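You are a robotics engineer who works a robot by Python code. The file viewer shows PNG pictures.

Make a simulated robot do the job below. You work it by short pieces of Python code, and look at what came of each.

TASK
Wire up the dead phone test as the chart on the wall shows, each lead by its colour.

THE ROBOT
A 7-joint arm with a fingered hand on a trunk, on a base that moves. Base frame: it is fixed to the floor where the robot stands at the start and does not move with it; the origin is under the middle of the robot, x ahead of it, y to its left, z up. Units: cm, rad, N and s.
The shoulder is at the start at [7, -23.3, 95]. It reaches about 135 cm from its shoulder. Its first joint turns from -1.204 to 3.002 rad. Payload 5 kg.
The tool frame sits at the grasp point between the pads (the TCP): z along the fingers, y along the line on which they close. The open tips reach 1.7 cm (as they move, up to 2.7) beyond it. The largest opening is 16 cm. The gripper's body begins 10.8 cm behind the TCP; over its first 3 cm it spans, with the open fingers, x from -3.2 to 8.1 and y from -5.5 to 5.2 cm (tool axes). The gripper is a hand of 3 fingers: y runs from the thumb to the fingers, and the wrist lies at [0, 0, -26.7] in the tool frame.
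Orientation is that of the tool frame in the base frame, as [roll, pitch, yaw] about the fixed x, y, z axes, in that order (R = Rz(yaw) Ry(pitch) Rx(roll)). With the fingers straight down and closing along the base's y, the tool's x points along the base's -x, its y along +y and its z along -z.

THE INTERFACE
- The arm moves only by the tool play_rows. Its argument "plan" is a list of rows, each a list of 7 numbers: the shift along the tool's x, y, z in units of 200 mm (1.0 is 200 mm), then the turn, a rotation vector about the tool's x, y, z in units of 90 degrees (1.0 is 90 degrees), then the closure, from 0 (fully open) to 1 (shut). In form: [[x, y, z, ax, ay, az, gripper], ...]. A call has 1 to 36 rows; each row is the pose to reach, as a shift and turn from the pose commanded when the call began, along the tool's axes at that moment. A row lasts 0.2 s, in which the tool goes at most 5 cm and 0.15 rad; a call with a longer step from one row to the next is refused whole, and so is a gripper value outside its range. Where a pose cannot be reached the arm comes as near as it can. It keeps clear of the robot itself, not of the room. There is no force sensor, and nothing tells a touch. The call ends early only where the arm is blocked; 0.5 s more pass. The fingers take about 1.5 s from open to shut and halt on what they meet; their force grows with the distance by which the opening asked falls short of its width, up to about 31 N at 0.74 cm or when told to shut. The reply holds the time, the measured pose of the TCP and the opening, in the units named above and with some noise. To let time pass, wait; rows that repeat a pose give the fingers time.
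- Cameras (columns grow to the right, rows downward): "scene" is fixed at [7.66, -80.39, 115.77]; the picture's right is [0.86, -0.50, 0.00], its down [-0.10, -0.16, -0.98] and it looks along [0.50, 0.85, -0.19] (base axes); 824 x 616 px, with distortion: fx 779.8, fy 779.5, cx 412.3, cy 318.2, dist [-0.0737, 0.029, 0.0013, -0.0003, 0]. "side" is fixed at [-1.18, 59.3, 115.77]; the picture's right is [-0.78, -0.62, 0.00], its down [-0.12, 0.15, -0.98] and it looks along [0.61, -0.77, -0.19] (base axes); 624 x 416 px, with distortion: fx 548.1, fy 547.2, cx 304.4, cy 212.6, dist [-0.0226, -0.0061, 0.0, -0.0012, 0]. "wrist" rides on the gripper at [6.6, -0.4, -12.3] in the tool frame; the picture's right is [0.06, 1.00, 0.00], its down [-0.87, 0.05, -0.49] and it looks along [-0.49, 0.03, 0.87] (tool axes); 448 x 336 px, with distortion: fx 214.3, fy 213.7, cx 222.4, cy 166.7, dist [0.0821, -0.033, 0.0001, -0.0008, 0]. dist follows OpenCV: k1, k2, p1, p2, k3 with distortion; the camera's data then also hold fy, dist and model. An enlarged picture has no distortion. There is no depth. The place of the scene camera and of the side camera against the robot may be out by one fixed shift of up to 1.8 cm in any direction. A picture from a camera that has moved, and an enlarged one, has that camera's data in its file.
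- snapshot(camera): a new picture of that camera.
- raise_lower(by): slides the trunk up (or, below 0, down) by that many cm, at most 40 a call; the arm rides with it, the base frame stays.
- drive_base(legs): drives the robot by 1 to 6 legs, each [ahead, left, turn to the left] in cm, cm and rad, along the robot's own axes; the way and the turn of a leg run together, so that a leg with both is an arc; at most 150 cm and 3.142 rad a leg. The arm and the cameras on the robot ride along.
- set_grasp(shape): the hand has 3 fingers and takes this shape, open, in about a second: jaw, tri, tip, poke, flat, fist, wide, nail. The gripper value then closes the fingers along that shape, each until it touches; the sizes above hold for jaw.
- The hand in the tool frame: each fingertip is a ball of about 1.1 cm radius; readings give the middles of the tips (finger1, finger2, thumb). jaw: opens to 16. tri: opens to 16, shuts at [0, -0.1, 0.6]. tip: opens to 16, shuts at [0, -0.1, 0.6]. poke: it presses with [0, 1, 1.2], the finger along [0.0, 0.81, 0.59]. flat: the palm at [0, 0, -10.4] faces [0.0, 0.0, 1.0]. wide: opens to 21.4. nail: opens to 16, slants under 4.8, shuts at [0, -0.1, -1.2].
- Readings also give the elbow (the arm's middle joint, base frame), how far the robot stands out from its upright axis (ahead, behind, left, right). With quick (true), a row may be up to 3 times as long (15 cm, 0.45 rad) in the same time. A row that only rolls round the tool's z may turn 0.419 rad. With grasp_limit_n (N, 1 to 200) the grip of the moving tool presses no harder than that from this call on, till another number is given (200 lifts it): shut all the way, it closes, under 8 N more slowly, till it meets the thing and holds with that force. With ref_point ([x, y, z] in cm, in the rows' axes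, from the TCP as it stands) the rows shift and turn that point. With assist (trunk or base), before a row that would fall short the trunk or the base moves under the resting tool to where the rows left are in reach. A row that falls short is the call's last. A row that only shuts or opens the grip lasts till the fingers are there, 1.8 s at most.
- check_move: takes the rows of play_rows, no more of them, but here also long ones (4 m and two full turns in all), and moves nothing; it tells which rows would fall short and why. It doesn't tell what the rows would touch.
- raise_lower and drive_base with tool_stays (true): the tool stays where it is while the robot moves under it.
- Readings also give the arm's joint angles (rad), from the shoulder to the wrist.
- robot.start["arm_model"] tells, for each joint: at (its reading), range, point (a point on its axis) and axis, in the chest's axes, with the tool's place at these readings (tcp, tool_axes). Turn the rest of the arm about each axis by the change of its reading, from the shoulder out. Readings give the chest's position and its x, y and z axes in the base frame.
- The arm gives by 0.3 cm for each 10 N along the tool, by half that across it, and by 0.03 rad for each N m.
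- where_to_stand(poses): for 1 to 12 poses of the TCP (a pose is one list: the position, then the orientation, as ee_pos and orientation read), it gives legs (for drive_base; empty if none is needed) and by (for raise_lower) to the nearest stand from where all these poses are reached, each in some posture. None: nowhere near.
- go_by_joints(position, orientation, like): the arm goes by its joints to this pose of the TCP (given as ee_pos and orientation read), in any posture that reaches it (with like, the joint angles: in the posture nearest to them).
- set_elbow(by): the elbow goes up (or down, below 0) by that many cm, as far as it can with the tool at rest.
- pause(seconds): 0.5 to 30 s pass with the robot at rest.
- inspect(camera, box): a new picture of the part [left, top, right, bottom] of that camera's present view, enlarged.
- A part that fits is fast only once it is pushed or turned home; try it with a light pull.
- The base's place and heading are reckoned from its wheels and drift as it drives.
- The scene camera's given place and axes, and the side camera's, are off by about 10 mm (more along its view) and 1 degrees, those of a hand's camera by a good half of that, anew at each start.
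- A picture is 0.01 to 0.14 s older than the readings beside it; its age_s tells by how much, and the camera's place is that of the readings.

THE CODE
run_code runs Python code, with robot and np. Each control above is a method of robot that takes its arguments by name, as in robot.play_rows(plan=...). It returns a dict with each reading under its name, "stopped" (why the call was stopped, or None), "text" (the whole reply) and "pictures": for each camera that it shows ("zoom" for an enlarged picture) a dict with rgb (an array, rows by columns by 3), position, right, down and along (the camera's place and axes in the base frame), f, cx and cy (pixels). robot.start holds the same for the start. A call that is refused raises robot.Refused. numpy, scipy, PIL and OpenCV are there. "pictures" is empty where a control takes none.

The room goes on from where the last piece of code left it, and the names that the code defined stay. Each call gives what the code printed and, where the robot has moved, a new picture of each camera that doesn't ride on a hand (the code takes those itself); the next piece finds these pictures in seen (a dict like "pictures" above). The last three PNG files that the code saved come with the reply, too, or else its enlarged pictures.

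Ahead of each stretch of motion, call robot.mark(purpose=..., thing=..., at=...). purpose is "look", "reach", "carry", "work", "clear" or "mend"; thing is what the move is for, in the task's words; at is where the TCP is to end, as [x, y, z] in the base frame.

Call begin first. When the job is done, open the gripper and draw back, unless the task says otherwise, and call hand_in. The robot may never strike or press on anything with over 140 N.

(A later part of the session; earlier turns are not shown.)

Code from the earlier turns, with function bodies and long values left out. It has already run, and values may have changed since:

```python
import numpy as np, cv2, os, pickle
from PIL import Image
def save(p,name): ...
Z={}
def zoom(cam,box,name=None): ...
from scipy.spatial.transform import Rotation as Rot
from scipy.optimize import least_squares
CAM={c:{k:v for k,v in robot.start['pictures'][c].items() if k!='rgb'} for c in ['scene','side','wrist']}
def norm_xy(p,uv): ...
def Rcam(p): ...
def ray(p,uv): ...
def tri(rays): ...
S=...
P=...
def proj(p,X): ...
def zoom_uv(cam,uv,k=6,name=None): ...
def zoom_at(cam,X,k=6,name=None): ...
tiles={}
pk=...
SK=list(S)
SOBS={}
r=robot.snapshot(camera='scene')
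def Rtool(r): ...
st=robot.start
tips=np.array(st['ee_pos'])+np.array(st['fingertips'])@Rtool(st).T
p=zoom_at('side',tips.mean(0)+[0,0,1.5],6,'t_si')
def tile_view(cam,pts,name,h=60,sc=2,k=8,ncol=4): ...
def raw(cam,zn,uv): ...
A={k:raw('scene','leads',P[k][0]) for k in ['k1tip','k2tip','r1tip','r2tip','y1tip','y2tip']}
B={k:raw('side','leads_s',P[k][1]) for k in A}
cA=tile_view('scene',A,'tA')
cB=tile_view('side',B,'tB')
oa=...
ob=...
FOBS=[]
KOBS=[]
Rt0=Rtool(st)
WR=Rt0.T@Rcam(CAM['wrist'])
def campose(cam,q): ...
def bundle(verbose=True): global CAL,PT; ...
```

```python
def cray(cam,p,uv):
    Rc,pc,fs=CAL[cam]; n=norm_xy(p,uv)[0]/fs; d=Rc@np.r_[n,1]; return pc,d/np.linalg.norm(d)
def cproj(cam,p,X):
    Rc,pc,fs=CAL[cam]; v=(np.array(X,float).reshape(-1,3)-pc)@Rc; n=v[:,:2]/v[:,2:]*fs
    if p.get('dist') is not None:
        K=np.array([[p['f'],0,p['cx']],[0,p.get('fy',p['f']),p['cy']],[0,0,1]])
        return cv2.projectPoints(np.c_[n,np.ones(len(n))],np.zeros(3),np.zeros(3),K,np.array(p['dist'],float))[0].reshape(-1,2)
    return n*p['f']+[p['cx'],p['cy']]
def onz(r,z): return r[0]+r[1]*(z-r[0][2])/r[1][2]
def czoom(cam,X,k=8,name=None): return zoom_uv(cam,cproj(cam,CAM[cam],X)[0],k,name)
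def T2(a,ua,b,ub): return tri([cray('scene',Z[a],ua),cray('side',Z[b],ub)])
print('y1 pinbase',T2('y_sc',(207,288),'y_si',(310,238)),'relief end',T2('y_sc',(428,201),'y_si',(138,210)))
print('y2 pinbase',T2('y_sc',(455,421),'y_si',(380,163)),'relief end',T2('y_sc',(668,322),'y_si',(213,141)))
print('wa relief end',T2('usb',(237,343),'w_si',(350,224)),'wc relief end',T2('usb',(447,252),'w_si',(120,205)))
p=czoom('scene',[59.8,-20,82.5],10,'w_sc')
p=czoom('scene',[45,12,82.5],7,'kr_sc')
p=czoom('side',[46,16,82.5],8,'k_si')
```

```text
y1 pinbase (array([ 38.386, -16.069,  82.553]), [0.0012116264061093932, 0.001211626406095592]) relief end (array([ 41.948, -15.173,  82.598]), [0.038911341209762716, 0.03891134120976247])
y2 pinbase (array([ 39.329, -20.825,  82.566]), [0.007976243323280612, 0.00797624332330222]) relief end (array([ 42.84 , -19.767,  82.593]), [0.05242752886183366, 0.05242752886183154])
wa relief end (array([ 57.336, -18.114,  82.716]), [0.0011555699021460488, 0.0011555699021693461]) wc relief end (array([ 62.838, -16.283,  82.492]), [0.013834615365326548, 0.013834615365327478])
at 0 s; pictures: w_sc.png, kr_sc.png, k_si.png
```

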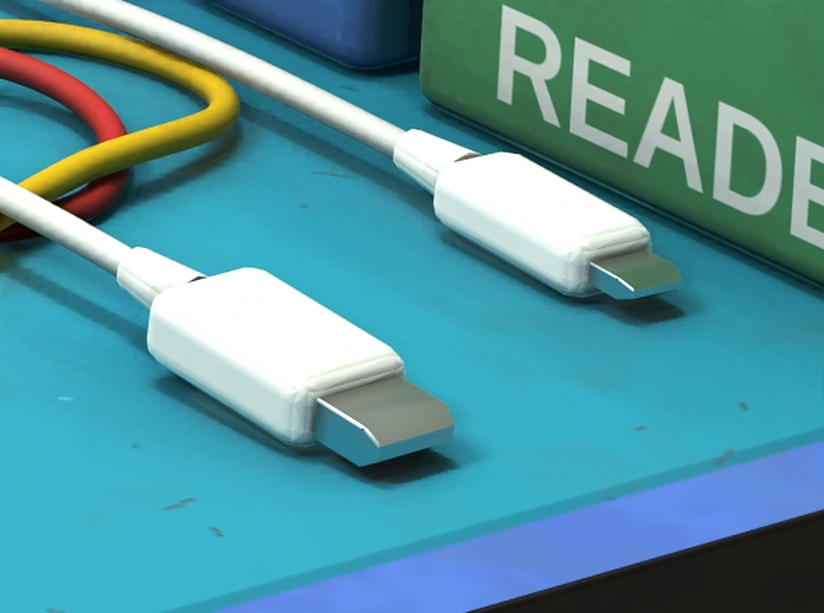

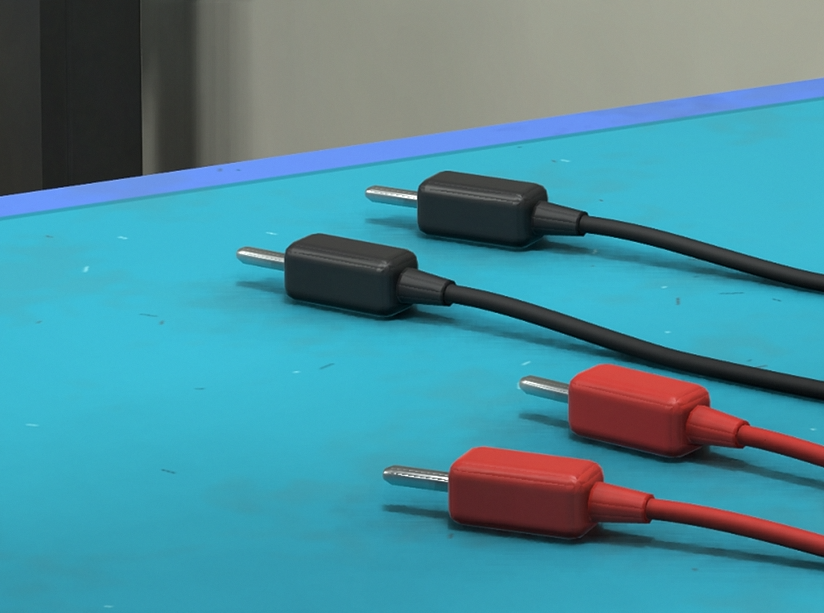

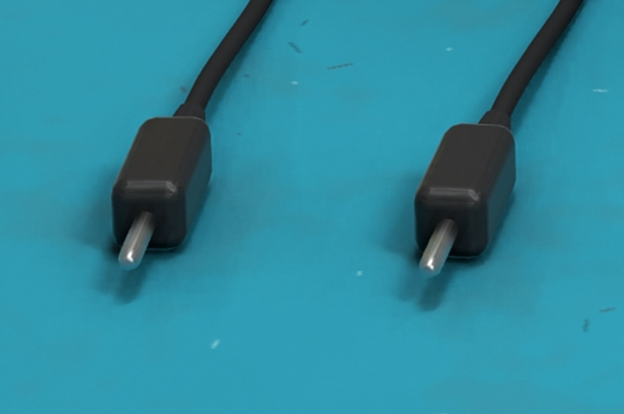

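```python
TZ=81.95
DIM={'b':dict(L=2.6,W=1.3,H=1.3,pl=1.4,pw=0.38,ph=0.38,rl=1.05),
     'wa':dict(L=2.8,W=1.8,H=1.0,pl=1.2,pw=1.2,ph=0.45,rl=1.05),
     'wc':dict(L=2.6,W=1.3,H=0.9,pl=0.8,pw=0.83,ph=0.26,rl=1.05)}
def boxedges(x0,x1,w,h):
    V=np.array([[x,y,z] for x in (x0,x1) for y in (-w/2,w/2) for z in (-h/2,h/2)])
    E=[(i,j) for i in range(8) for j in range(i) if bin(i^j).count('1')==1]
    return [(V[i],V[j]) for i,j in E]
def plug_edges(kind):
    d=DIM[kind];L=d['L']/2
    return boxedges(-L,L,d['W'],d['H'])+boxedges(L,L+d['pl'],d['pw'],d['ph'])+[(np.array([-L-d['rl'],0,0]),np.array([-L,0,0]))]
def draw(im,prj,edges,R,c,col=(255,0,255),sc=1):
    for a,b in edges:
        u=(prj(np.array([R@a+c,R@b+c]))+0.5)*sc-0.5
        cv2.line(im,tuple(np.round(u[0]*16).astype(int)),tuple(np.round(u[1]*16).astype(int)),col,1,cv2.LINE_AA,4)
def Rz(a): return Rot.from_euler('z',a).as_matrix()
def from_ends(tip,rel,kind='b'):
    d=DIM[kind];ax=tip-rel;Ln=np.linalg.norm(ax);ax/=Ln
    c=tip-ax*(d['pl']+d['L']/2)
    yaw=np.arctan2(ax[1],ax[0]);pit=-np.arcsin(ax[2])
    return dict(c=c,R=Rot.from_euler('xyz',[0,pit,yaw]).as_matrix(),yaw=yaw,kind=kind,len=Ln)
PL={}
PL['y1']=from_ends(PT['y1tip'],np.array([41.948,-15.173,82.59]))
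PL['y2']=from_ends(PT['y2tip'],np.array([42.84,-19.767,82.59]))
for k,uv in [('k1',(584,224)),('k2',(449,293)),('r1',(742,435)),('r2',(649,508))]:
    PL[k]=from_ends(PT[k+'tip'],onz(cray('scene',Z['kr_sc'],uv),82.58))
ta=onz(cray('scene',Z['w_sc'],(416,444)),82.45); tc=onz(cray('scene',Z['w_sc'],(657,289)),82.40)
PL['wa']=from_ends(ta,np.array([57.336,-18.114,82.716]),'wa'); PL['wc']=from_ends(tc,np.array([62.838,-16.283,82.492]),'wc')
for k,v in PL.items(): print(k,v['c'],np.degrees(v['yaw']),v['len'])
def overlay(cam,zn,plugs,name=None):
    p=Z[zn] if isinstance(zn,str) else zn
    im=p['rgb'].copy()
    for v in plugs: draw(im,lambda X:cproj(cam,p,X),plug_edges(v['kind']),v['R'],v['c'])
    if name: Image.fromarray(im).save(name+'.png')
    return im
overlay('scene','y_sc',PL.values(),'o1');overlay('scene','w_sc',PL.values(),'o2')
Image.fromarray(np.vstack([overlay('side','w_si',PL.values()),overlay('side','k_si',PL.values())])).save('o3.png')
```

```text
y1 [ 39.668 -15.761  82.59 ] -165.53381816230907 5.054783118139179
y2 [ 40.596 -20.428  82.587] -163.582974035186 5.039392296903486
k1 [48.516 16.884 82.575] 127.01114661083228 5.05022744954534
k2 [44.544 14.033 82.583] 122.60212031352437 5.002615977227647
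r1 [46.139  4.274 82.582] 117.90538200544684 5.034019975005057
r2 [42.655  1.272 82.577] 132.34473902916238 4.979629781079199
wa [ 57.387 -20.297  82.594] -88.66790061473878 4.787388308026201
wc [ 62.768 -18.677  82.443] -91.67391193880546 4.495350685089107
at 0 s; pictures: o1.png, o2.png, o3.png
```

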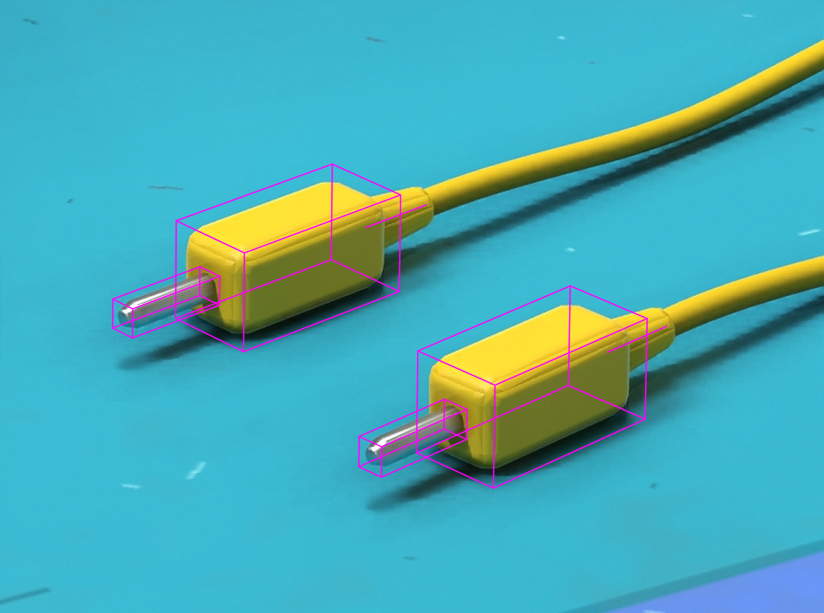

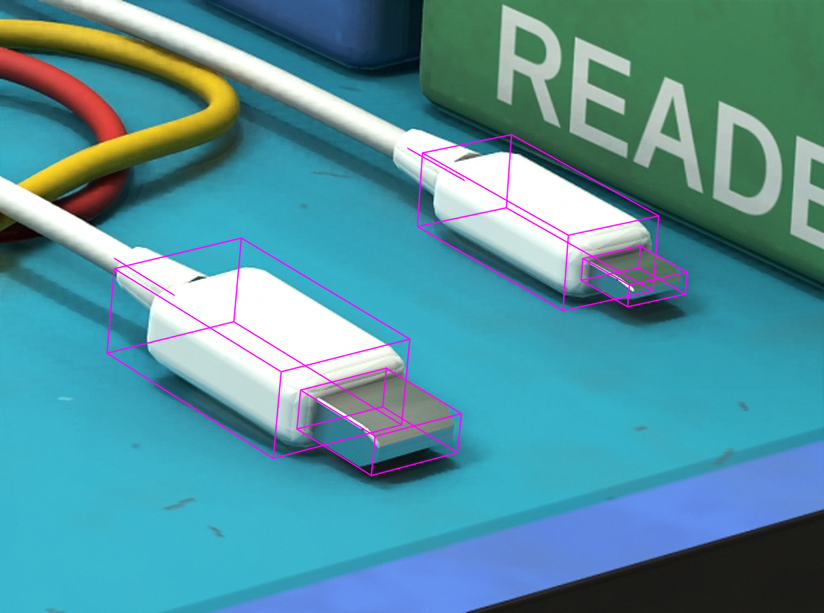

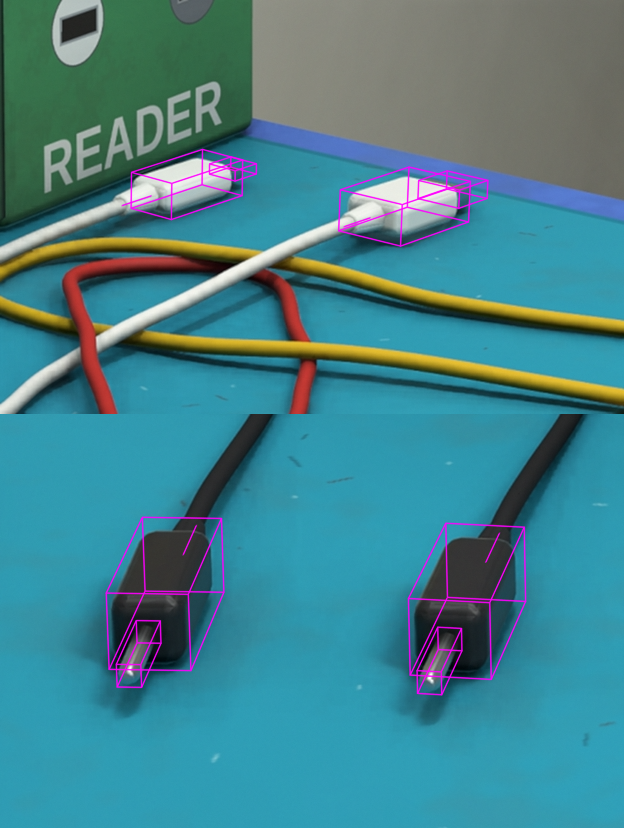

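```python
from scipy.spatial import ConvexHull
from scipy.ndimage import map_coordinates, gaussian_filter
_sph=np.array([[np.cos(a)*np.cos(b),np.sin(a)*np.cos(b),np.sin(b)] for a in np.linspace(0,2*np.pi,16,endpoint=False) for b in np.linspace(-np.pi/2,np.pi/2,9)])
def body_pts(d):
    r=d.get('r',0.22)
    C=np.array([[x,y,z] for x in (-1,1) for y in (-1,1) for z in (-1,1)])*(np.array([d['L'],d['W'],d['H']])/2-r)
    return (C[:,None]+_sph[None]*r).reshape(-1,3)
def pin_pts(d):
    L=d['L']/2
    if d.get('round'):
        a=np.linspace(0,2*np.pi,16,endpoint=False);r=d['pw']/2
        ring=lambda x,r:np.c_[np.full(16,x),r*np.cos(a),r*np.sin(a)]
        return np.vstack([ring(L,r),ring(L+d['pl']-0.2,r),ring(L+d['pl'],r*0.45)])
    rect=lambda x,w,h:np.array([[x,y*w/2,z*h/2] for y in(-1,1) for z in(-1,1)])
    ch=d.get('ch',0.15);t=d.get('t',0.07)
    return np.vstack([rect(L,d['pw'],d['ph']),rect(L+d['pl']-ch,d['pw'],d['ph']),rect(L+d['pl'],d['pw']-2*t,d['ph']-2*t)])
def rel_pts(d):
    L=d['L']/2;a=np.linspace(0,2*np.pi,16,endpoint=False)
    ring=lambda x,r:np.c_[np.full(16,x),r*np.cos(a),r*np.sin(a)]
    return np.vstack([ring(-L,d.get('r0',0.36)),ring(-L-d['rl'],0.24)])
def hull2(u):
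    h=ConvexHull(u);return u[h.vertices],h.equations
def sd(eq,q): return (q@eq[:,:2].T+eq[:,2]).max(1)
def parts(d): return [body_pts(d),pin_pts(d),rel_pts(d)]
def outline(prj,d,R,c,step=4):
    H=[hull2(prj(P_@R.T+c)) for P_ in parts(d)];out=[]
    for i,(V,eq) in enumerate(H):
        V2=np.vstack([V,V[:1]]);s=np.r_[0,np.cumsum(np.linalg.norm(np.diff(V2,axis=0),axis=1))]
        t=np.arange(0,s[-1],step);q=np.c_[np.interp(t,s,V2[:,0]),np.interp(t,s,V2[:,1])]
        n=eq[(q@eq[:,:2].T+eq[:,2]).argmax(1),:2]
        ok=np.ones(len(q),bool)
        for j,(V_,e_) in enumerate(H):
            if j!=i: ok&=sd(e_,q)>3
        out.append((q[ok],n[ok]))
    return out
def find_edges(img,q,n,rad):
    t=np.arange(-rad,rad+0.01,0.5);P_=q[:,None]+t[None,:,None]*n[:,None]
    v=np.stack([map_coordinates(img[...,c],[P_[...,1],P_[...,0]],order=1,mode='nearest') for c in range(3)],-1)
    g=np.linalg.norm(v[:,2:]-v[:,:-2],axis=2);g=g*np.exp(-0.5*(t[1:-1]/rad)**2)
    i=g.argmax(1);return q+t[1:-1][i][:,None]*n,g.max(1)
def fit_plug(views,v,free=(),dofs=(0,1,2,3,4,5),rads=(14,8,5,3),prior=(1,1,1,.3,.3,.3),masks=None,use=(0,1,2)):
    """views: list of (prj,rgb)"""
    d=dict(DIM[v['kind']]);R0,c0=v['R'].copy(),v['c'].copy()
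    imgs=[gaussian_filter(np.sqrt(im.astype(float))*16,(0.8,0.8,0)) for _,im in views]
    x=np.r_[np.zeros(len(dofs)),[d[k] for k in free]];x00=x.copy()
    def un(x):
        q=np.zeros(6);q[list(dofs)]=x[:len(dofs)];dd=dict(d);dd.update(zip(free,x[len(dofs):]))
        return R0@Rot.from_rotvec(q[3:]).as_matrix(),c0+R0@q[:3],dd
    for rad in rads:
        R,c,dd=un(x);E=[]
        for vi,((prj,_),img) in enumerate(zip(views,imgs)):
            Ev=[]
            for pi,(q,n) in enumerate(outline(prj,dd,R,c)):
                if len(q)==0 or pi not in use: Ev.append(np.zeros((0,2)));continue
                e,g=find_edges(img,q,n,rad);ok=(g>3)&(q[:,0]>2)&(q[:,1]>2)&(q[:,0]<img.shape[1]-3)&(q[:,1]<img.shape[0]-3)
                if masks is not None and masks[vi] is not None: ok&=masks[vi](q)
                Ev.append(e[ok])
            E.append(Ev)
        def res(x):
            R,c,dd=un(x);out=[]
            for (prj,_),Ev in zip(views,E):
                for P_,e in zip(parts(dd),Ev):
                    if len(e): out.append(sd(hull2(prj(P_@R.T+c))[1],e))
            out.append(x[:len(dofs)]/np.array(prior)[list(dofs)]);out.append((x-x00)[len(dofs):]/0.3)
            return np.concatenate(out)
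        s=least_squares(res,x,loss='cauchy',f_scale=max(0.8,rad/5),diff_step=None,x_scale=0.1);x=s.x
    R,c,dd=un(x)
    return dict(c=c,R=R,yaw=np.arctan2(R[1,0],R[0,0]),kind=v['kind'],d=dd,med=np.median(np.abs(s.fun)),n=len(s.fun))
def show(views,vs,name,crop=None):
    ims=[]
    for prj,im in views:
        im=im.copy()
        for v in vs:
            for q,n in outline(prj,v.get('d',DIM[v['kind']]),v['R'],v['c'],5):
                for u in q: cv2.circle(im,tuple(np.round(u*16).astype(int)),12,(255,0,255),-1,cv2.LINE_AA,4)
        ims.append(im)
    h=max(i.shape[0] for i in ims)
    Image.fromarray(np.hstack([np.pad(i,((0,h-i.shape[0]),(0,0),(0,0))) for i in ims])).save(name+'.png')
def V(cam,p):
    p=Z[p] if isinstance(p,str) else p
    return (lambda X:cproj(cam,p,X)),p['rgb']
DIM['b'].update(W=1.2,H=1.2,round=True,r=0.22,r0=0.36)
DIM['wa'].update(L=2.4,W=1.6,H=0.9,r=0.2,pl=1.2,r0=0.36);DIM['wc'].update(L=2.4,W=1.2,H=0.8,r=0.2,r0=0.34)
vy=[V('scene','y_sc'),V('side','y_si')]
f1=fit_plug(vy,PL['y1'],free=('L','W','H','r','pl','pw','rl'));print(f1)
vw=[V('scene','w_sc'),V('side','w_si')]
a=dict(PL['wa']);a['c']=a['c']+[0.05,-0.1,0]
f2=fit_plug(vw,a,free=('L','W','H','r','pl','pw','ph','rl'),rads=(20,14,8,5,3));print(f2)
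f3=fit_plug(vw,PL['wc'],free=('L','W','H','r','pl','pw','ph','rl'),rads=(20,14,8,5,3));print(f3)
show(vy,[f1],'o1');show(vw,[f2,f3],'o2')
```

```text
{'c': array([ 39.654, -15.711,  82.56 ]), 'R': array([[-0.967,  0.255, -0.02 ],
       [-0.255, -0.965,  0.053],
       [-0.006,  0.057,  0.998]]), 'yaw': np.float64(-2.883276868331494), 'kind': 'b', 'd': {'L': np.float64(2.607926784899128), 'W': np.float64(1.2417315979253443), 'H': np.float64(1.2506135678596175), 'pl': np.float64(1.3789050259149427), 'pw': np.float64(0.30380272359172594), 'ph': 0.38, 'rl': np.float64(1.0126428145466135), 'round': True, 'r': np.float64(0.35154682536880905), 'r0': 0.36}, 'med': np.float64(0.44914110082076775), 'n': 340}
{'c': array([ 57.539, -20.432,  82.506]), 'R': array([[ 0.072,  0.997,  0.004],
       [-0.993,  0.072, -0.094],
       [-0.094,  0.002,  0.996]]), 'yaw': np.float64(-1.4986207638358762), 'kind': 'wa', 'd': {'L': np.float64(2.6053315762636378), 'W': np.float64(1.7114266578595443), 'H': np.float64(0.9088009212742539), 'pl': np.float64(0.8461420256761422), 'pw': np.float64(1.2909420359060035), 'ph': np.float64(0.38959999422816255), 'rl': np.float64(1.0120834351746888), 'r': np.float64(0.31377941898013156), 'r0': 0.36}, 'med': np.float64(0.18007040580405942), 'n': 284}
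{'c': array([ 62.829, -18.7  ,  82.412]), 'R': array([[ 0.052,  0.998,  0.034],
       [-0.996,  0.054, -0.068],
       [-0.07 , -0.03 ,  0.997]]), 'yaw': np.float64(-1.5184198739206596), 'kind': 'wc', 'd': {'L': np.float64(2.6294584351519426), 'W': np.float64(1.4326601813049207), 'H': np.float64(0.8530668078595199), 'pl': np.float64(0.5418315577356624), 'pw': np.float64(0.8708892079067968), 'ph': np.float64(0.24450632667037148), 'rl': np.float64(0.9109816844332639), 'r': np.float64(0.42479848164634354), 'r0': 0.34}, 'med': np.float64(0.43081188909805235), 'n': 249}
at 0 s; pictures: o1.png, o2.png
```

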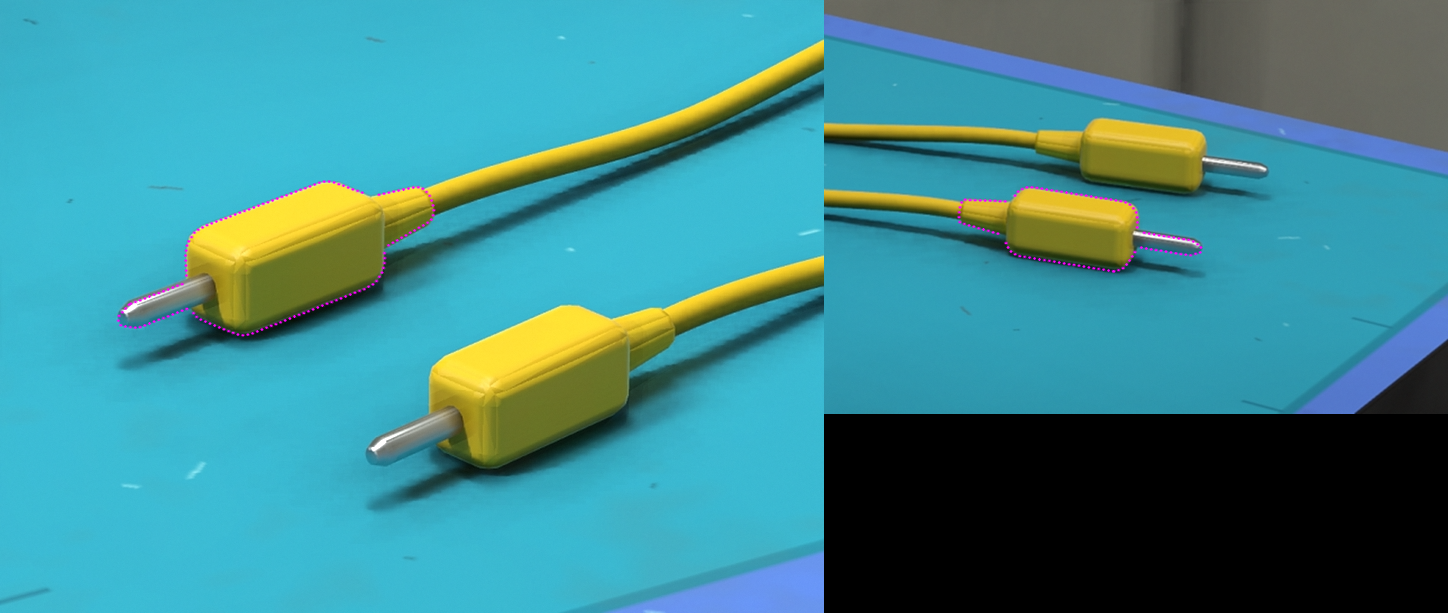

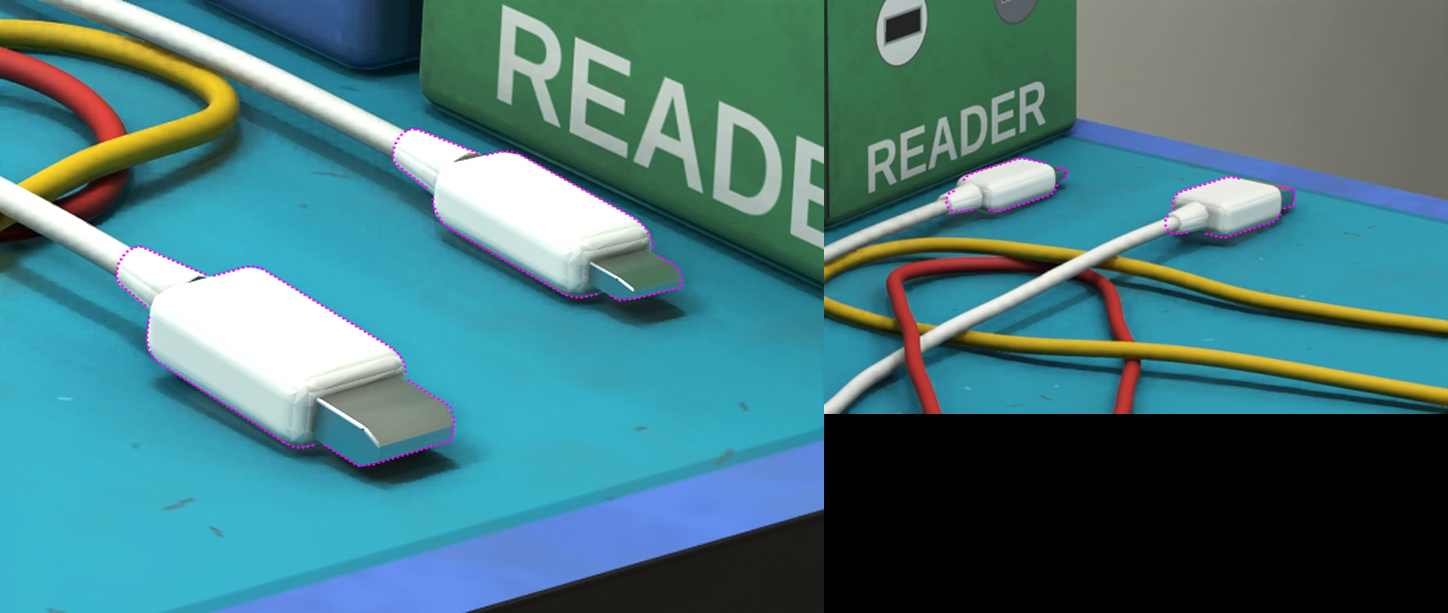

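```python
DIM['b'].update(L=2.6,W=1.22,H=1.22,r=0.3,pl=1.39,pw=0.36,rl=1.02)
DIM['wa'].update(L=2.6,W=1.68,H=0.9,r=0.28,pl=0.95,pw=1.22,ph=0.44,rl=1.02)
DIM['wc'].update(L=2.6,W=1.32,H=0.82,r=0.28,pl=0.65,pw=0.85,ph=0.26,rl=1.0)
PL['wa']={k:f2[k] for k in('c','R','yaw','kind')};PL['wc']={k:f3[k] for k in('c','R','yaw','kind')}
def topmap(name='top',z=82.2,x0=28,x1=68,y0=-29,y1=29,s=18,cams=('scene',)):
    xs=np.arange(x1,x0,-1/s);ys=np.arange(y1,y0,-1/s)
    G=np.stack(np.meshgrid(xs,ys,indexing='ij'),-1);G=np.dstack([G,np.full(G.shape[:2],z)])
    outs=[]
    for cam in cams:
        out=np.zeros(G.shape,np.uint8)
        boxes={'scene':[[160,370,440,580],[330,370,640,600]],'side':[[90,260,300,400],[250,260,470,410]]}[cam]
        for b in boxes:
            p=zoom(cam,b);u=cproj(cam,p,G.reshape(-1,3)).reshape(*G.shape[:2],2).astype(np.float32)
            w=cv2.remap(p['rgb'],u[...,0],u[...,1],cv2.INTER_CUBIC)
            ok=(u[...,0]>1)&(u[...,1]>1)&(u[...,0]<p['rgb'].shape[1]-2)&(u[...,1]<p['rgb'].shape[0]-2)
            out[ok]=w[ok]
        for x in range(30,x1,5):
            r_=int((x1-x)*s);cv2.line(out,(0,r_),(15,r_),(255,255,255),1);cv2.putText(out,str(x),(17,r_+4),0,0.4,(255,255,255),1)
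            for y in range(-25,y1,5): cv2.circle(out,(int((y1-y)*s),r_),1,(255,255,255),-1)
        for y in range(-25,y1,5): cv2.putText(out,str(y),(int((y1-y)*s)-8,out.shape[0]-5),0,0.4,(255,255,255),1)
        for k in SK:
            q=(int((y1-PT[k][1])*s),int((x1-PT[k][0])*s));cv2.circle(out,q,4,(255,0,255),-1);cv2.putText(out,k,(q[0]-8,q[1]-8),0,0.5,(255,0,255),1)
        outs.append(out)
    Image.fromarray(np.vstack(outs)).save(name+'.png')
topmap(cams=('scene','side'))
# box tops and knobs
print('reader top', tri([cray('scene',Z['boxes'],(445,326)),cray('side',Z['sock_s'],(499,88))]))
print('cradle top', tri([cray('scene',Z['boxes'],(285,268)),cray('side',Z['sock_s'],(377,125))]))
print('meter top', tri([cray('scene',Z['boxes'],(155,180)),cray('side',Z['sock_s'],(222,132))]))
print('supply top', tri([cray('scene',Z['boxes'],(48,75)),cray('side',Z['sock_s'],(24,103))]))
print('knob1', tri([cray('scene',Z['boxes'],(53,165)),cray('side',Z['sock_s'],(98,188))]))
print('knob2', tri([cray('scene',Z['boxes'],(96,180)),cray('side',Z['sock_s'],(179,164))]))
```

```text
reader top (array([ 64.658, -14.382,  89.779]), [0.1266431864835961, 0.1266431864836069])
cradle top (array([64.314, -1.736, 89.769]), [0.06796531514839814, 0.06796531514840395])
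meter top (array([63.952, 11.039, 92.223]), [0.005847495560929184, 0.00584749556092258])
supply top (array([63.482, 23.578, 96.748]), [0.0037159642429926776, 0.0037159642430013725])
knob1 (array([62.232, 20.435, 91.553]), [0.017821687696872354, 0.01782168769687487])
knob2 (array([62.355, 15.222, 91.577]), [0.012959854239408064, 0.012959854239430562])
at 0 s; pictures: top.png
```

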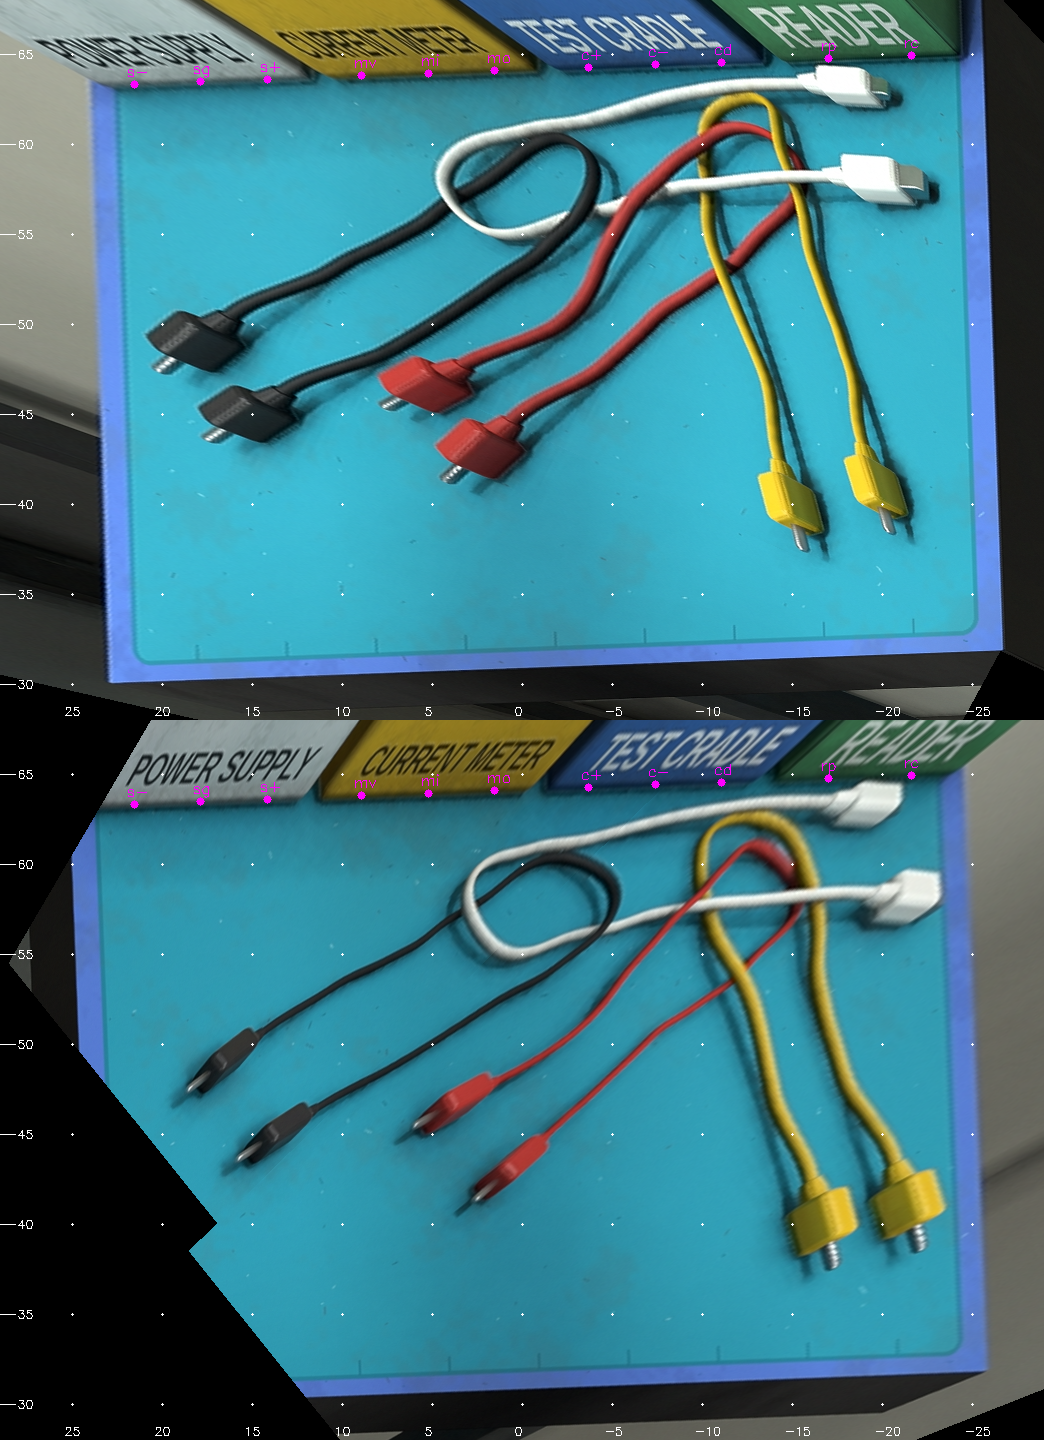

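```python
AM=st['arm_model'];Q0=np.array(AM['at']);RNG=np.array(AM['range']);AP=np.array(AM['point']);AX=np.array(AM['axis']);AX/=np.linalg.norm(AX,axis=1)[:,None]
TCP0=np.array(AM['tcp']);TR0=np.array(AM['tool_axes']).T
U_,_,V_=np.linalg.svd(TR0);TR0=U_@V_
CH=np.array(st['chest position']);CHR=np.array(st['chest axes']).T
def rotm(a,t):
    K=np.array([[0,-a[2],a[1]],[a[2],0,-a[0]],[-a[1],a[0],0]]);return np.eye(3)+np.sin(t)*K+(1-np.cos(t))*K@K
def fk(q,dz=0,full=False):
    R=CHR.copy();t=CH+[0,0,dz];P_=[];A_=[]
    for i in range(7):
        P_.append(R@AP[i]+t);A_.append(R@AX[i])
        Ri=rotm(AX[i],q[i]-Q0[i]);t=t+R@(AP[i]-Ri@AP[i]);R=R@Ri
    if full: return R@TCP0+t,R@TR0,np.array(P_),np.array(A_)
    return R@TCP0+t,R@TR0
print(fk(Q0))
def ik(p,R,q,dz=0,it=60,center=0.05):
    q=np.array(q,float);mid=RNG.mean(1);half=(RNG[:,1]-RNG[:,0])/2
    for k in range(it):
        pp,RR,P_,A_=fk(q,dz,True)
        e=np.r_[(p-pp)/50,Rot.from_matrix(R@RR.T).as_rotvec()]
        J=np.vstack([np.cross(A_,pp-P_).T/50,A_.T])
        u=(q-mid)/half;g=-center*u**7*4 if k<it-10 else 0*u
        act=np.ones(7,bool)
        for _ in range(3):
            Ja=J*act;Jp=Ja.T@np.linalg.inv(Ja@Ja.T+1e-4*np.eye(6))
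            dq=Jp@e+(np.eye(7)-Jp@Ja)@(g*act)
            hit=((q<=RNG[:,0]+1e-6)&(dq<0))|((q>=RNG[:,1]-1e-6)&(dq>0))
            if not (hit&act).any(): break
            act&=~hit
        m=np.abs(dq).max()
        if m>0.3: dq*=0.3/m
        q=np.clip(q+dq,RNG[:,0],RNG[:,1])
    pp,RR=fk(q,dz)
    return q,np.linalg.norm(p-pp)+50*np.linalg.norm(Rot.from_matrix(R@RR.T).as_rotvec())
def Rgrip(psi,al,flip=False):
    z=np.array([np.sin(al)*np.cos(psi),np.sin(al)*np.sin(psi),-np.cos(al)]);y=np.array([-np.sin(psi),np.cos(psi),0])
    if flip:y=-y
    return np.array([np.cross(y,z),y,z]).T
FY=np.radians(2.11)
al=np.radians(30)
for dz in (0,20,40,55):
    print('dz',dz)
    qi,e=ik(np.array([62,5,87.]),Rgrip(FY,al),Q0,dz,100)
    print(' ins',qi,round(e,2),fk(qi,dz,True)[2][3])
    for k,psi in [('r2',132),('k1',127),('y1',194),('y1',-166),('wa',-86)]:
        q=qi.copy();worst=0
        for s in np.linspace(0,1,12)[1:]:
            q,e=ik(np.array([62,5,87.])*(1-s)+s*(PL[k]['c']+[0,0,1]),Rgrip(np.radians(psi)*s,al),q,dz,25);worst=max(worst,e)
        print('  ',k,psi,q,round(e,2),round(worst,2),fk(q,dz,True)[2][3])
```

```text
(array([ 58.983, -35.847, 110.963]), array([[-1.   ,  0.001,  0.006],
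       [ 0.001,  1.   , -0.001],
       [-0.006, -0.001, -1.   ]]))
dz 0
 ins [-1.046  2.566  1.613  2.336 -1.466  0.019  1.731] 14.45 [ 49.495 -50.782 119.624]
   r2 132 [-0.794  2.505  1.13   2.354 -0.61   0.712 -0.309] 0.0 18.83 [ 41.822 -54.005 126.777]
   k1 127 [-1.152  2.566  1.522  2.224 -0.866  0.578 -0.246] 10.86 21.23 [ 52.017 -50.783 114.678]
   y1 194 [-0.717  2.566  1.068  2.345 -1.181  1.022 -1.743] 0.0 13.28 [ 40.542 -51.17  130.523]
   y1 -166 [-0.42   2.566  0.135  1.964 -1.466  1.465  3.002] 58.69 58.69 [ 29.784 -53.513 136.585]
   wa -86 [-0.678  2.566  0.997  2.327 -1.466  0.437  2.967] 14.1 16.67 [ 39.258 -51.285 131.599]
dz 20
 ins [-1.152  2.566  1.272  2.39  -1.217 -0.317  1.713] 17.6 [ 52.313 -50.919 133.798]
   r2 132 [-1.141  2.566  1.037  2.369 -0.665  0.331 -0.507] 0.0 14.26 [ 52.267 -51.218 133.467]
   k1 127 [-1.152  2.566  1.121  2.292 -0.614  0.338 -0.4  ] 16.02 16.02 [ 52.424 -51.092 133.27 ]
   y1 194 [-1.152  2.566  1.08   2.362 -1.209  0.593 -1.691] 0.07 10.71 [ 52.446 -51.152 133.127]
   y1 -166 [-0.925  2.566  0.257  1.682 -1.466  1.263  3.002] 63.08 63.08 [ 47.267 -53.136 140.606]
   wa -86 [-1.068  2.566  0.98   2.255 -1.466  0.111  3.002] 14.19 18.82 [ 50.82  -51.314 136.531]
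dz 40
 ins [-1.152  2.566  0.824  2.362 -0.756 -0.558  1.469] 26.36 [ 52.487 -51.618 152.289]
   r2 132 [-1.152  2.566  0.618  2.342 -0.384  0.164 -0.776] 13.52 23.35 [ 52.406 -52.107 151.691]
   k1 127 [-1.152  2.566  0.778  2.302 -0.395  0.187 -0.599] 27.04 27.04 [ 52.478 -51.721 152.145]
   y1 194 [-1.152  2.566  0.646  2.327 -0.882  0.312 -1.847] 13.8 20.14 [ 52.423 -52.035 151.768]
   y1 -166 [-1.152  2.566  0.408  1.562 -1.466  1.064  3.002] 65.24 65.24 [ 52.222 -52.684 151.184]
   wa -86 [-1.152  2.566  0.74   2.241 -1.234 -0.12   3.002] 22.28 27.9 [ 52.467 -51.807 152.034]
dz 55
 ins [-1.152  2.566  0.497  2.296 -0.31  -0.614  1.162] 36.77 [ 52.312 -52.43  166.385]
   r2 132 [-1.152  2.566  0.419  2.309 -0.245  0.125 -0.916] 25.82 32.16 [ 52.234 -52.653 166.207]
   k1 127 [-1.152  2.566  0.718  2.317 -0.43   0.096 -0.649] 37.64 37.64 [ 52.458 -51.859 166.97 ]
   y1 194 [-1.152  2.566  0.421  2.287 -0.684  0.198 -1.972] 27.05 29.31 [ 52.236 -52.647 166.211]
   y1 -166 [-0.466 -0.066 -0.068  2.145 -0.142 -2.007  1.529] 25.74 65.09 [-14.776 -19.367  98.126]
   wa -86 [-1.152  2.566  0.517  2.221 -0.969 -0.24   2.927] 33.81 38.3 [ 52.33  -52.377 166.432]
at 0 s; pictures: none, as the robot has not moved
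```

```python
rng=np.random.default_rng(0)
def margin(q): return np.minimum(q-RNG[:,0],RNG[:,1]-q).min()
def sols(p,R,dz,n=30,center=0.0):
    out=[]
    for i in range(n):
        q,e=ik(np.array(p,float),R,rng.uniform(RNG[:,0],RNG[:,1]),dz,40,center)
        if e<0.05: out.append(q)
    return out
import time;t0=time.time()
for dz in (0,15,30,45,60):
    s=sols([62,5,87],Rgrip(FY,al),dz,30)
    print('dz',dz,len(s))
    s.sort(key=lambda q:fk(q,dz,True)[2][3][2])
    for q in s[::max(1,len(s)//8)]: print('   ',q,round(margin(q),2),fk(q,dz,True)[2][3])
print(time.time()-t0)
```

```text
dz 0 2
    [ 2.638  0.171 -2.126  2.261 -0.883  0.146  1.961] 0.25 [ 35.764 -29.721 142.834]
    [ 2.789  0.06  -2.298  2.267 -0.638  0.174  1.997] 0.18 [ 28.814 -23.886 146.751]
dz 15 9
    [ 1.981  0.248 -1.757  2.294 -1.465 -0.232  2.01 ] 0.0 [ 58.063 -33.546 131.311]
    [ 1.982  0.248 -1.757  2.294 -1.465 -0.232  2.01 ] 0.0 [ 58.06  -33.545 131.318]
    [ 1.997  0.245 -1.773  2.295 -1.447 -0.229  2.011] 0.02 [ 57.781 -33.398 132.039]
    [ 2.048  0.234 -1.827  2.297 -1.382 -0.218  2.016] 0.08 [ 56.755 -32.797 134.49 ]
    [ 2.155  0.2   -1.938  2.301 -1.246 -0.198  2.026] 0.21 [ 54.29  -31.052 139.448]
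    [ 2.219  0.173 -2.006  2.304 -1.16  -0.185  2.034] 0.21 [ 52.565 -29.647 142.343]
    [ 2.437  0.039 -2.235  2.313 -0.842 -0.147  2.069] 0.2 [ 45.221 -22.572 151.198]
    [ 2.501 -0.015 -2.303  2.315 -0.738 -0.137  2.082] 0.2 [ 42.593 -19.72  153.334]
    [ 2.628 -0.146 -2.439  2.319 -0.511 -0.12   2.113] 0.13 [ 36.642 -12.76  156.536]
dz 30 6
    [ 1.744  0.202 -1.897  2.242 -1.463 -0.522  2.033] 0.0 [ 62.141 -31.112 133.301]
    [ 1.765  0.195 -1.918  2.243 -1.437 -0.516  2.035] 0.03 [ 62.021 -30.746 134.343]
    [ 1.79   0.186 -1.945  2.245 -1.405 -0.51   2.038] 0.06 [ 61.848 -30.256 135.631]
    [ 1.829  0.169 -1.986  2.247 -1.354 -0.499  2.043] 0.11 [ 61.511 -29.395 137.661]
    [ 2.039  0.044 -2.21   2.258 -1.063 -0.445  2.083] 0.25 [ 58.242 -22.807 148.216]
    [ 2.039  0.044 -2.211  2.258 -1.062 -0.445  2.083] 0.25 [ 58.227 -22.781 148.248]
dz 45 5
    [ 0.246  0.244 -0.809  2.147 -0.128 -1.769 -0.642] 0.24 [ 23.018 -34.267  87.003]
    [ 0.678  0.406 -1.439  2.123  0.957 -1.826 -1.093] 0.18 [ 40.732 -42.103  98.855]
    [ 0.782  0.402 -1.571  2.113  1.145 -1.855 -1.156] 0.15 [ 44.486 -41.872 102.139]
    [ 0.784  0.402 -1.573  2.112  1.149 -1.856 -1.157] 0.15 [ 44.564 -41.861 102.211]
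    [ 1.487  0.205 -1.987  2.095 -1.406 -0.786  1.915] 0.06 [ 62.403 -31.383 133.685]
dz 60 14
    [-0.088 -0.226 -0.563  1.877  1.273 -1.086 -2.464] 0.18 [  5.47   -8.82  100.503]
    [ 0.275  0.222 -1.144  1.866  1.376 -1.44  -1.827] 0.09 [ 23.605 -32.368 101.826]
    [-0.164 -0.401 -0.399  1.889  1.154 -0.981 -2.6  ] 0.0 [  2.142  -0.077 103.844]
    [ 0.309  0.382 -1.024  1.943 -0.202 -1.489 -0.333] 0.52 [ 25.1   -41.318 104.667]
    [ 0.316  0.376 -0.993  1.937 -0.408 -1.488 -0.157] 0.52 [ 25.579 -41.031 104.74 ]
    [ 0.321  0.371 -0.979  1.933 -0.517 -1.488 -0.062] 0.52 [ 25.93  -40.788 104.786]
    [ 0.338  0.358 -0.957  1.922 -0.734 -1.485  0.131] 0.52 [ 26.869 -40.141 104.928]
    [ 0.371  0.338 -0.947  1.901 -1.02  -1.479  0.402] 0.45 [ 28.69  -39.07  105.338]
    [ 0.379  0.334 -0.949  1.897 -1.065 -1.477  0.448] 0.4 [ 29.069 -38.89  105.449]
    [ 0.755  0.362 -1.381  1.86  -1.43  -1.27   1.212] 0.04 [ 44.451 -39.767 116.142]
    [ 1.128  0.303 -1.867  1.88  -1.24  -1.055  1.494] 0.23 [ 55.968 -36.663 130.43 ]
    [ 1.168  0.286 -1.919  1.883 -1.214 -1.031  1.524] 0.25 [ 57.009 -35.809 132.147]
    [ 1.504  0.025 -2.388  1.908 -0.927 -0.821  1.82 ] 0.18 [ 62.936 -22.193 148.381]
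    [ 1.59  -0.092 -2.523  1.916 -0.821 -0.762  1.921] 0.04 [ 62.802 -15.983 152.85 ]
6.2157979011535645
at 0 s; pictures: none, as the robot has not moved
```

```python
from scipy.optimize import minimize
def best_q(p,R,q,dz):
    q,e=ik(p,R,q,dz,30,0.05)
    return q,e
KEY=[('s-',np.array([61.5,21.5,87.]),2),('rp',np.array([63,-17,87.]),2),('r2',PL['r2']['c']+[0,0,1],132),('k1',PL['k1']['c']+[0,0,1],127),('y1',PL['y1']['c']+[0,0,1],194),('y2',PL['y2']['c']+[0,0,1],196),('wa',PL['wa']['c']+[0,0,1],-86)]
t0=time.time()
for al_ in (30,):
  for bx,by,dz in [(-15,0,0),(-25,0,0),(-35,0,0),(-20,0,-15),(-30,0,-15),(-20,-15,0),(-20,0,15),(-30,0,15),(0,0,-25),(0,-20,0)]:
    off=np.array([bx,by,0]);a_=np.radians(al_)
    qi,e=ik(np.array([62,5,87.])-off,Rgrip(FY,a_),Q0,dz,80)
    line='%s ins e%.1f m%.2f |'%((bx,by,dz),e,margin(qi))
    for k,pp,psi in KEY:
        q=qi.copy();worst=0
        for s in np.linspace(0,1,6)[1:]:
            q,e=ik(np.array([62,5,87.])*(1-s)+s*pp-off,Rgrip(np.radians(psi)*s,a_),q,dz,22);worst=max(worst,e)
        line+=' %s e%.1f m%.2f'%(k,worst,margin(q))
    print(line); print('     ',qi,fk(qi,dz,True)[2][3]+off)
print(time.time()-t0)
poses=[list(pp)+list(Rot.from_matrix(Rgrip(np.radians(psi),al)).as_euler('xyz')) for k,pp,psi in KEY]
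print(robot.where_to_stand(poses=[[float(v) for v in p] for p in poses])['text'])
```

```text
(-15, 0, 0) ins e14.7 m0.00 | s- e32.8 m0.00 rp e10.6 m0.06 r2 e8.6 m0.00 k1 e15.0 m0.00 y1 e5.9 m0.00 y2 e5.0 m0.00 wa e19.2 m0.00
      [-1.152  2.566  1.6    2.076 -1.466 -0.095  1.456] [ 36.898 -50.781 114.949]
(-25, 0, 0) ins e17.3 m0.00 | s- e35.3 m0.00 rp e13.2 m0.01 r2 e7.9 m0.00 k1 e19.9 m0.00 y1 e13.1 m0.00 y2 e12.4 m0.00 wa e22.9 m0.00
      [-1.152  2.566  1.492  1.906 -1.309 -0.127  1.275] [ 27.059 -50.789 114.574]
(-35, 0, 0) ins e21.6 m0.00 | s- e38.7 m0.00 rp e17.8 m0.00 r2 e12.3 m0.00 k1 e26.3 m0.00 y1 e20.7 m0.00 y2 e20.0 m0.00 wa e27.6 m0.00
      [-1.152  2.566  1.422  1.762 -1.193 -0.122  1.126] [ 17.151 -50.814 114.329]
(-20, 0, -15) ins e17.9 m0.00 | s- e35.7 m0.00 rp e13.9 m0.00 r2 e11.7 m0.00 k1 e27.9 m0.00 y1 e16.4 m0.00 y2 e16.6 m0.00 wa e25.6 m0.00
      [-1.014  2.566  1.62   1.902 -1.466  0.042  1.301] [ 28.661 -50.784 106.   ]
(-30, 0, -15) ins e21.8 m0.00 | s- e38.3 m0.00 rp e18.0 m0.00 r2 e17.6 m0.00 k1 e25.7 m0.00 y1 e23.6 m0.00 y2 e23.6 m0.00 wa e30.1 m0.00
      [-1.122  2.566  1.677  1.756 -1.466 -0.053  1.138] [ 21.147 -50.798 101.528]
(-20, -15, 0) ins e31.9 m0.00 | s- e49.8 m0.00 rp e27.7 m0.00 r2 e23.3 m0.00 k1 e33.2 m0.00 y1 e19.5 m0.00 y2 e17.2 m0.00 wa e34.5 m0.00
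      [-1.152  2.566  1.661  2.059 -1.466 -0.077  1.438] [ 31.798 -65.793 115.155]
(-20, 0, 15) ins e17.1 m0.00 | s- e35.3 m0.00 rp e12.9 m0.03 r2 e8.0 m0.00 k1 e19.8 m0.00 y1 e6.0 m0.00 y2 e4.3 m0.00 wa e18.8 m0.00
      [-1.152  2.566  1.26   2.048 -1.122 -0.238  1.38 ] [ 32.323 -50.93  128.756]
(-30, 0, 15) ins e20.5 m0.00 | s- e38.0 m0.00 rp e16.5 m0.00 r2 e11.5 m0.00 k1 e25.1 m0.00 y1 e13.0 m0.00 y2 e11.6 m0.00 wa e22.1 m0.00
      [-1.152  2.566  1.209  1.897 -1.02  -0.204  1.228] [ 22.366 -50.984 128.575]
(0, 0, -25) ins e14.9 m0.00 | s- e33.4 m0.00 rp e10.8 m0.06 r2 e6.9 m0.09 k1 e14.6 m0.00 y1 e9.5 m0.00 y2 e11.2 m0.00 wa e22.6 m0.00
      [-0.66   2.566  1.602  2.102 -1.466  0.388  1.548] [ 37.081 -50.781 108.759]
(0, -20, 0) ins e36.8 m0.00 | s- e54.7 m0.00 rp e32.6 m0.00 r2 e28.0 m0.00 k1 e47.0 m0.00 y1 e36.2 m0.00 y2 e34.3 m0.00 wa e37.9 m0.00
      [-1.152  2.566  1.754  2.317 -1.466 -0.007  1.702] [ 51.632 -70.833 115.463]
9.720629930496216
legs: []
by: 0.0
at 0 s; pictures: scene, side
```

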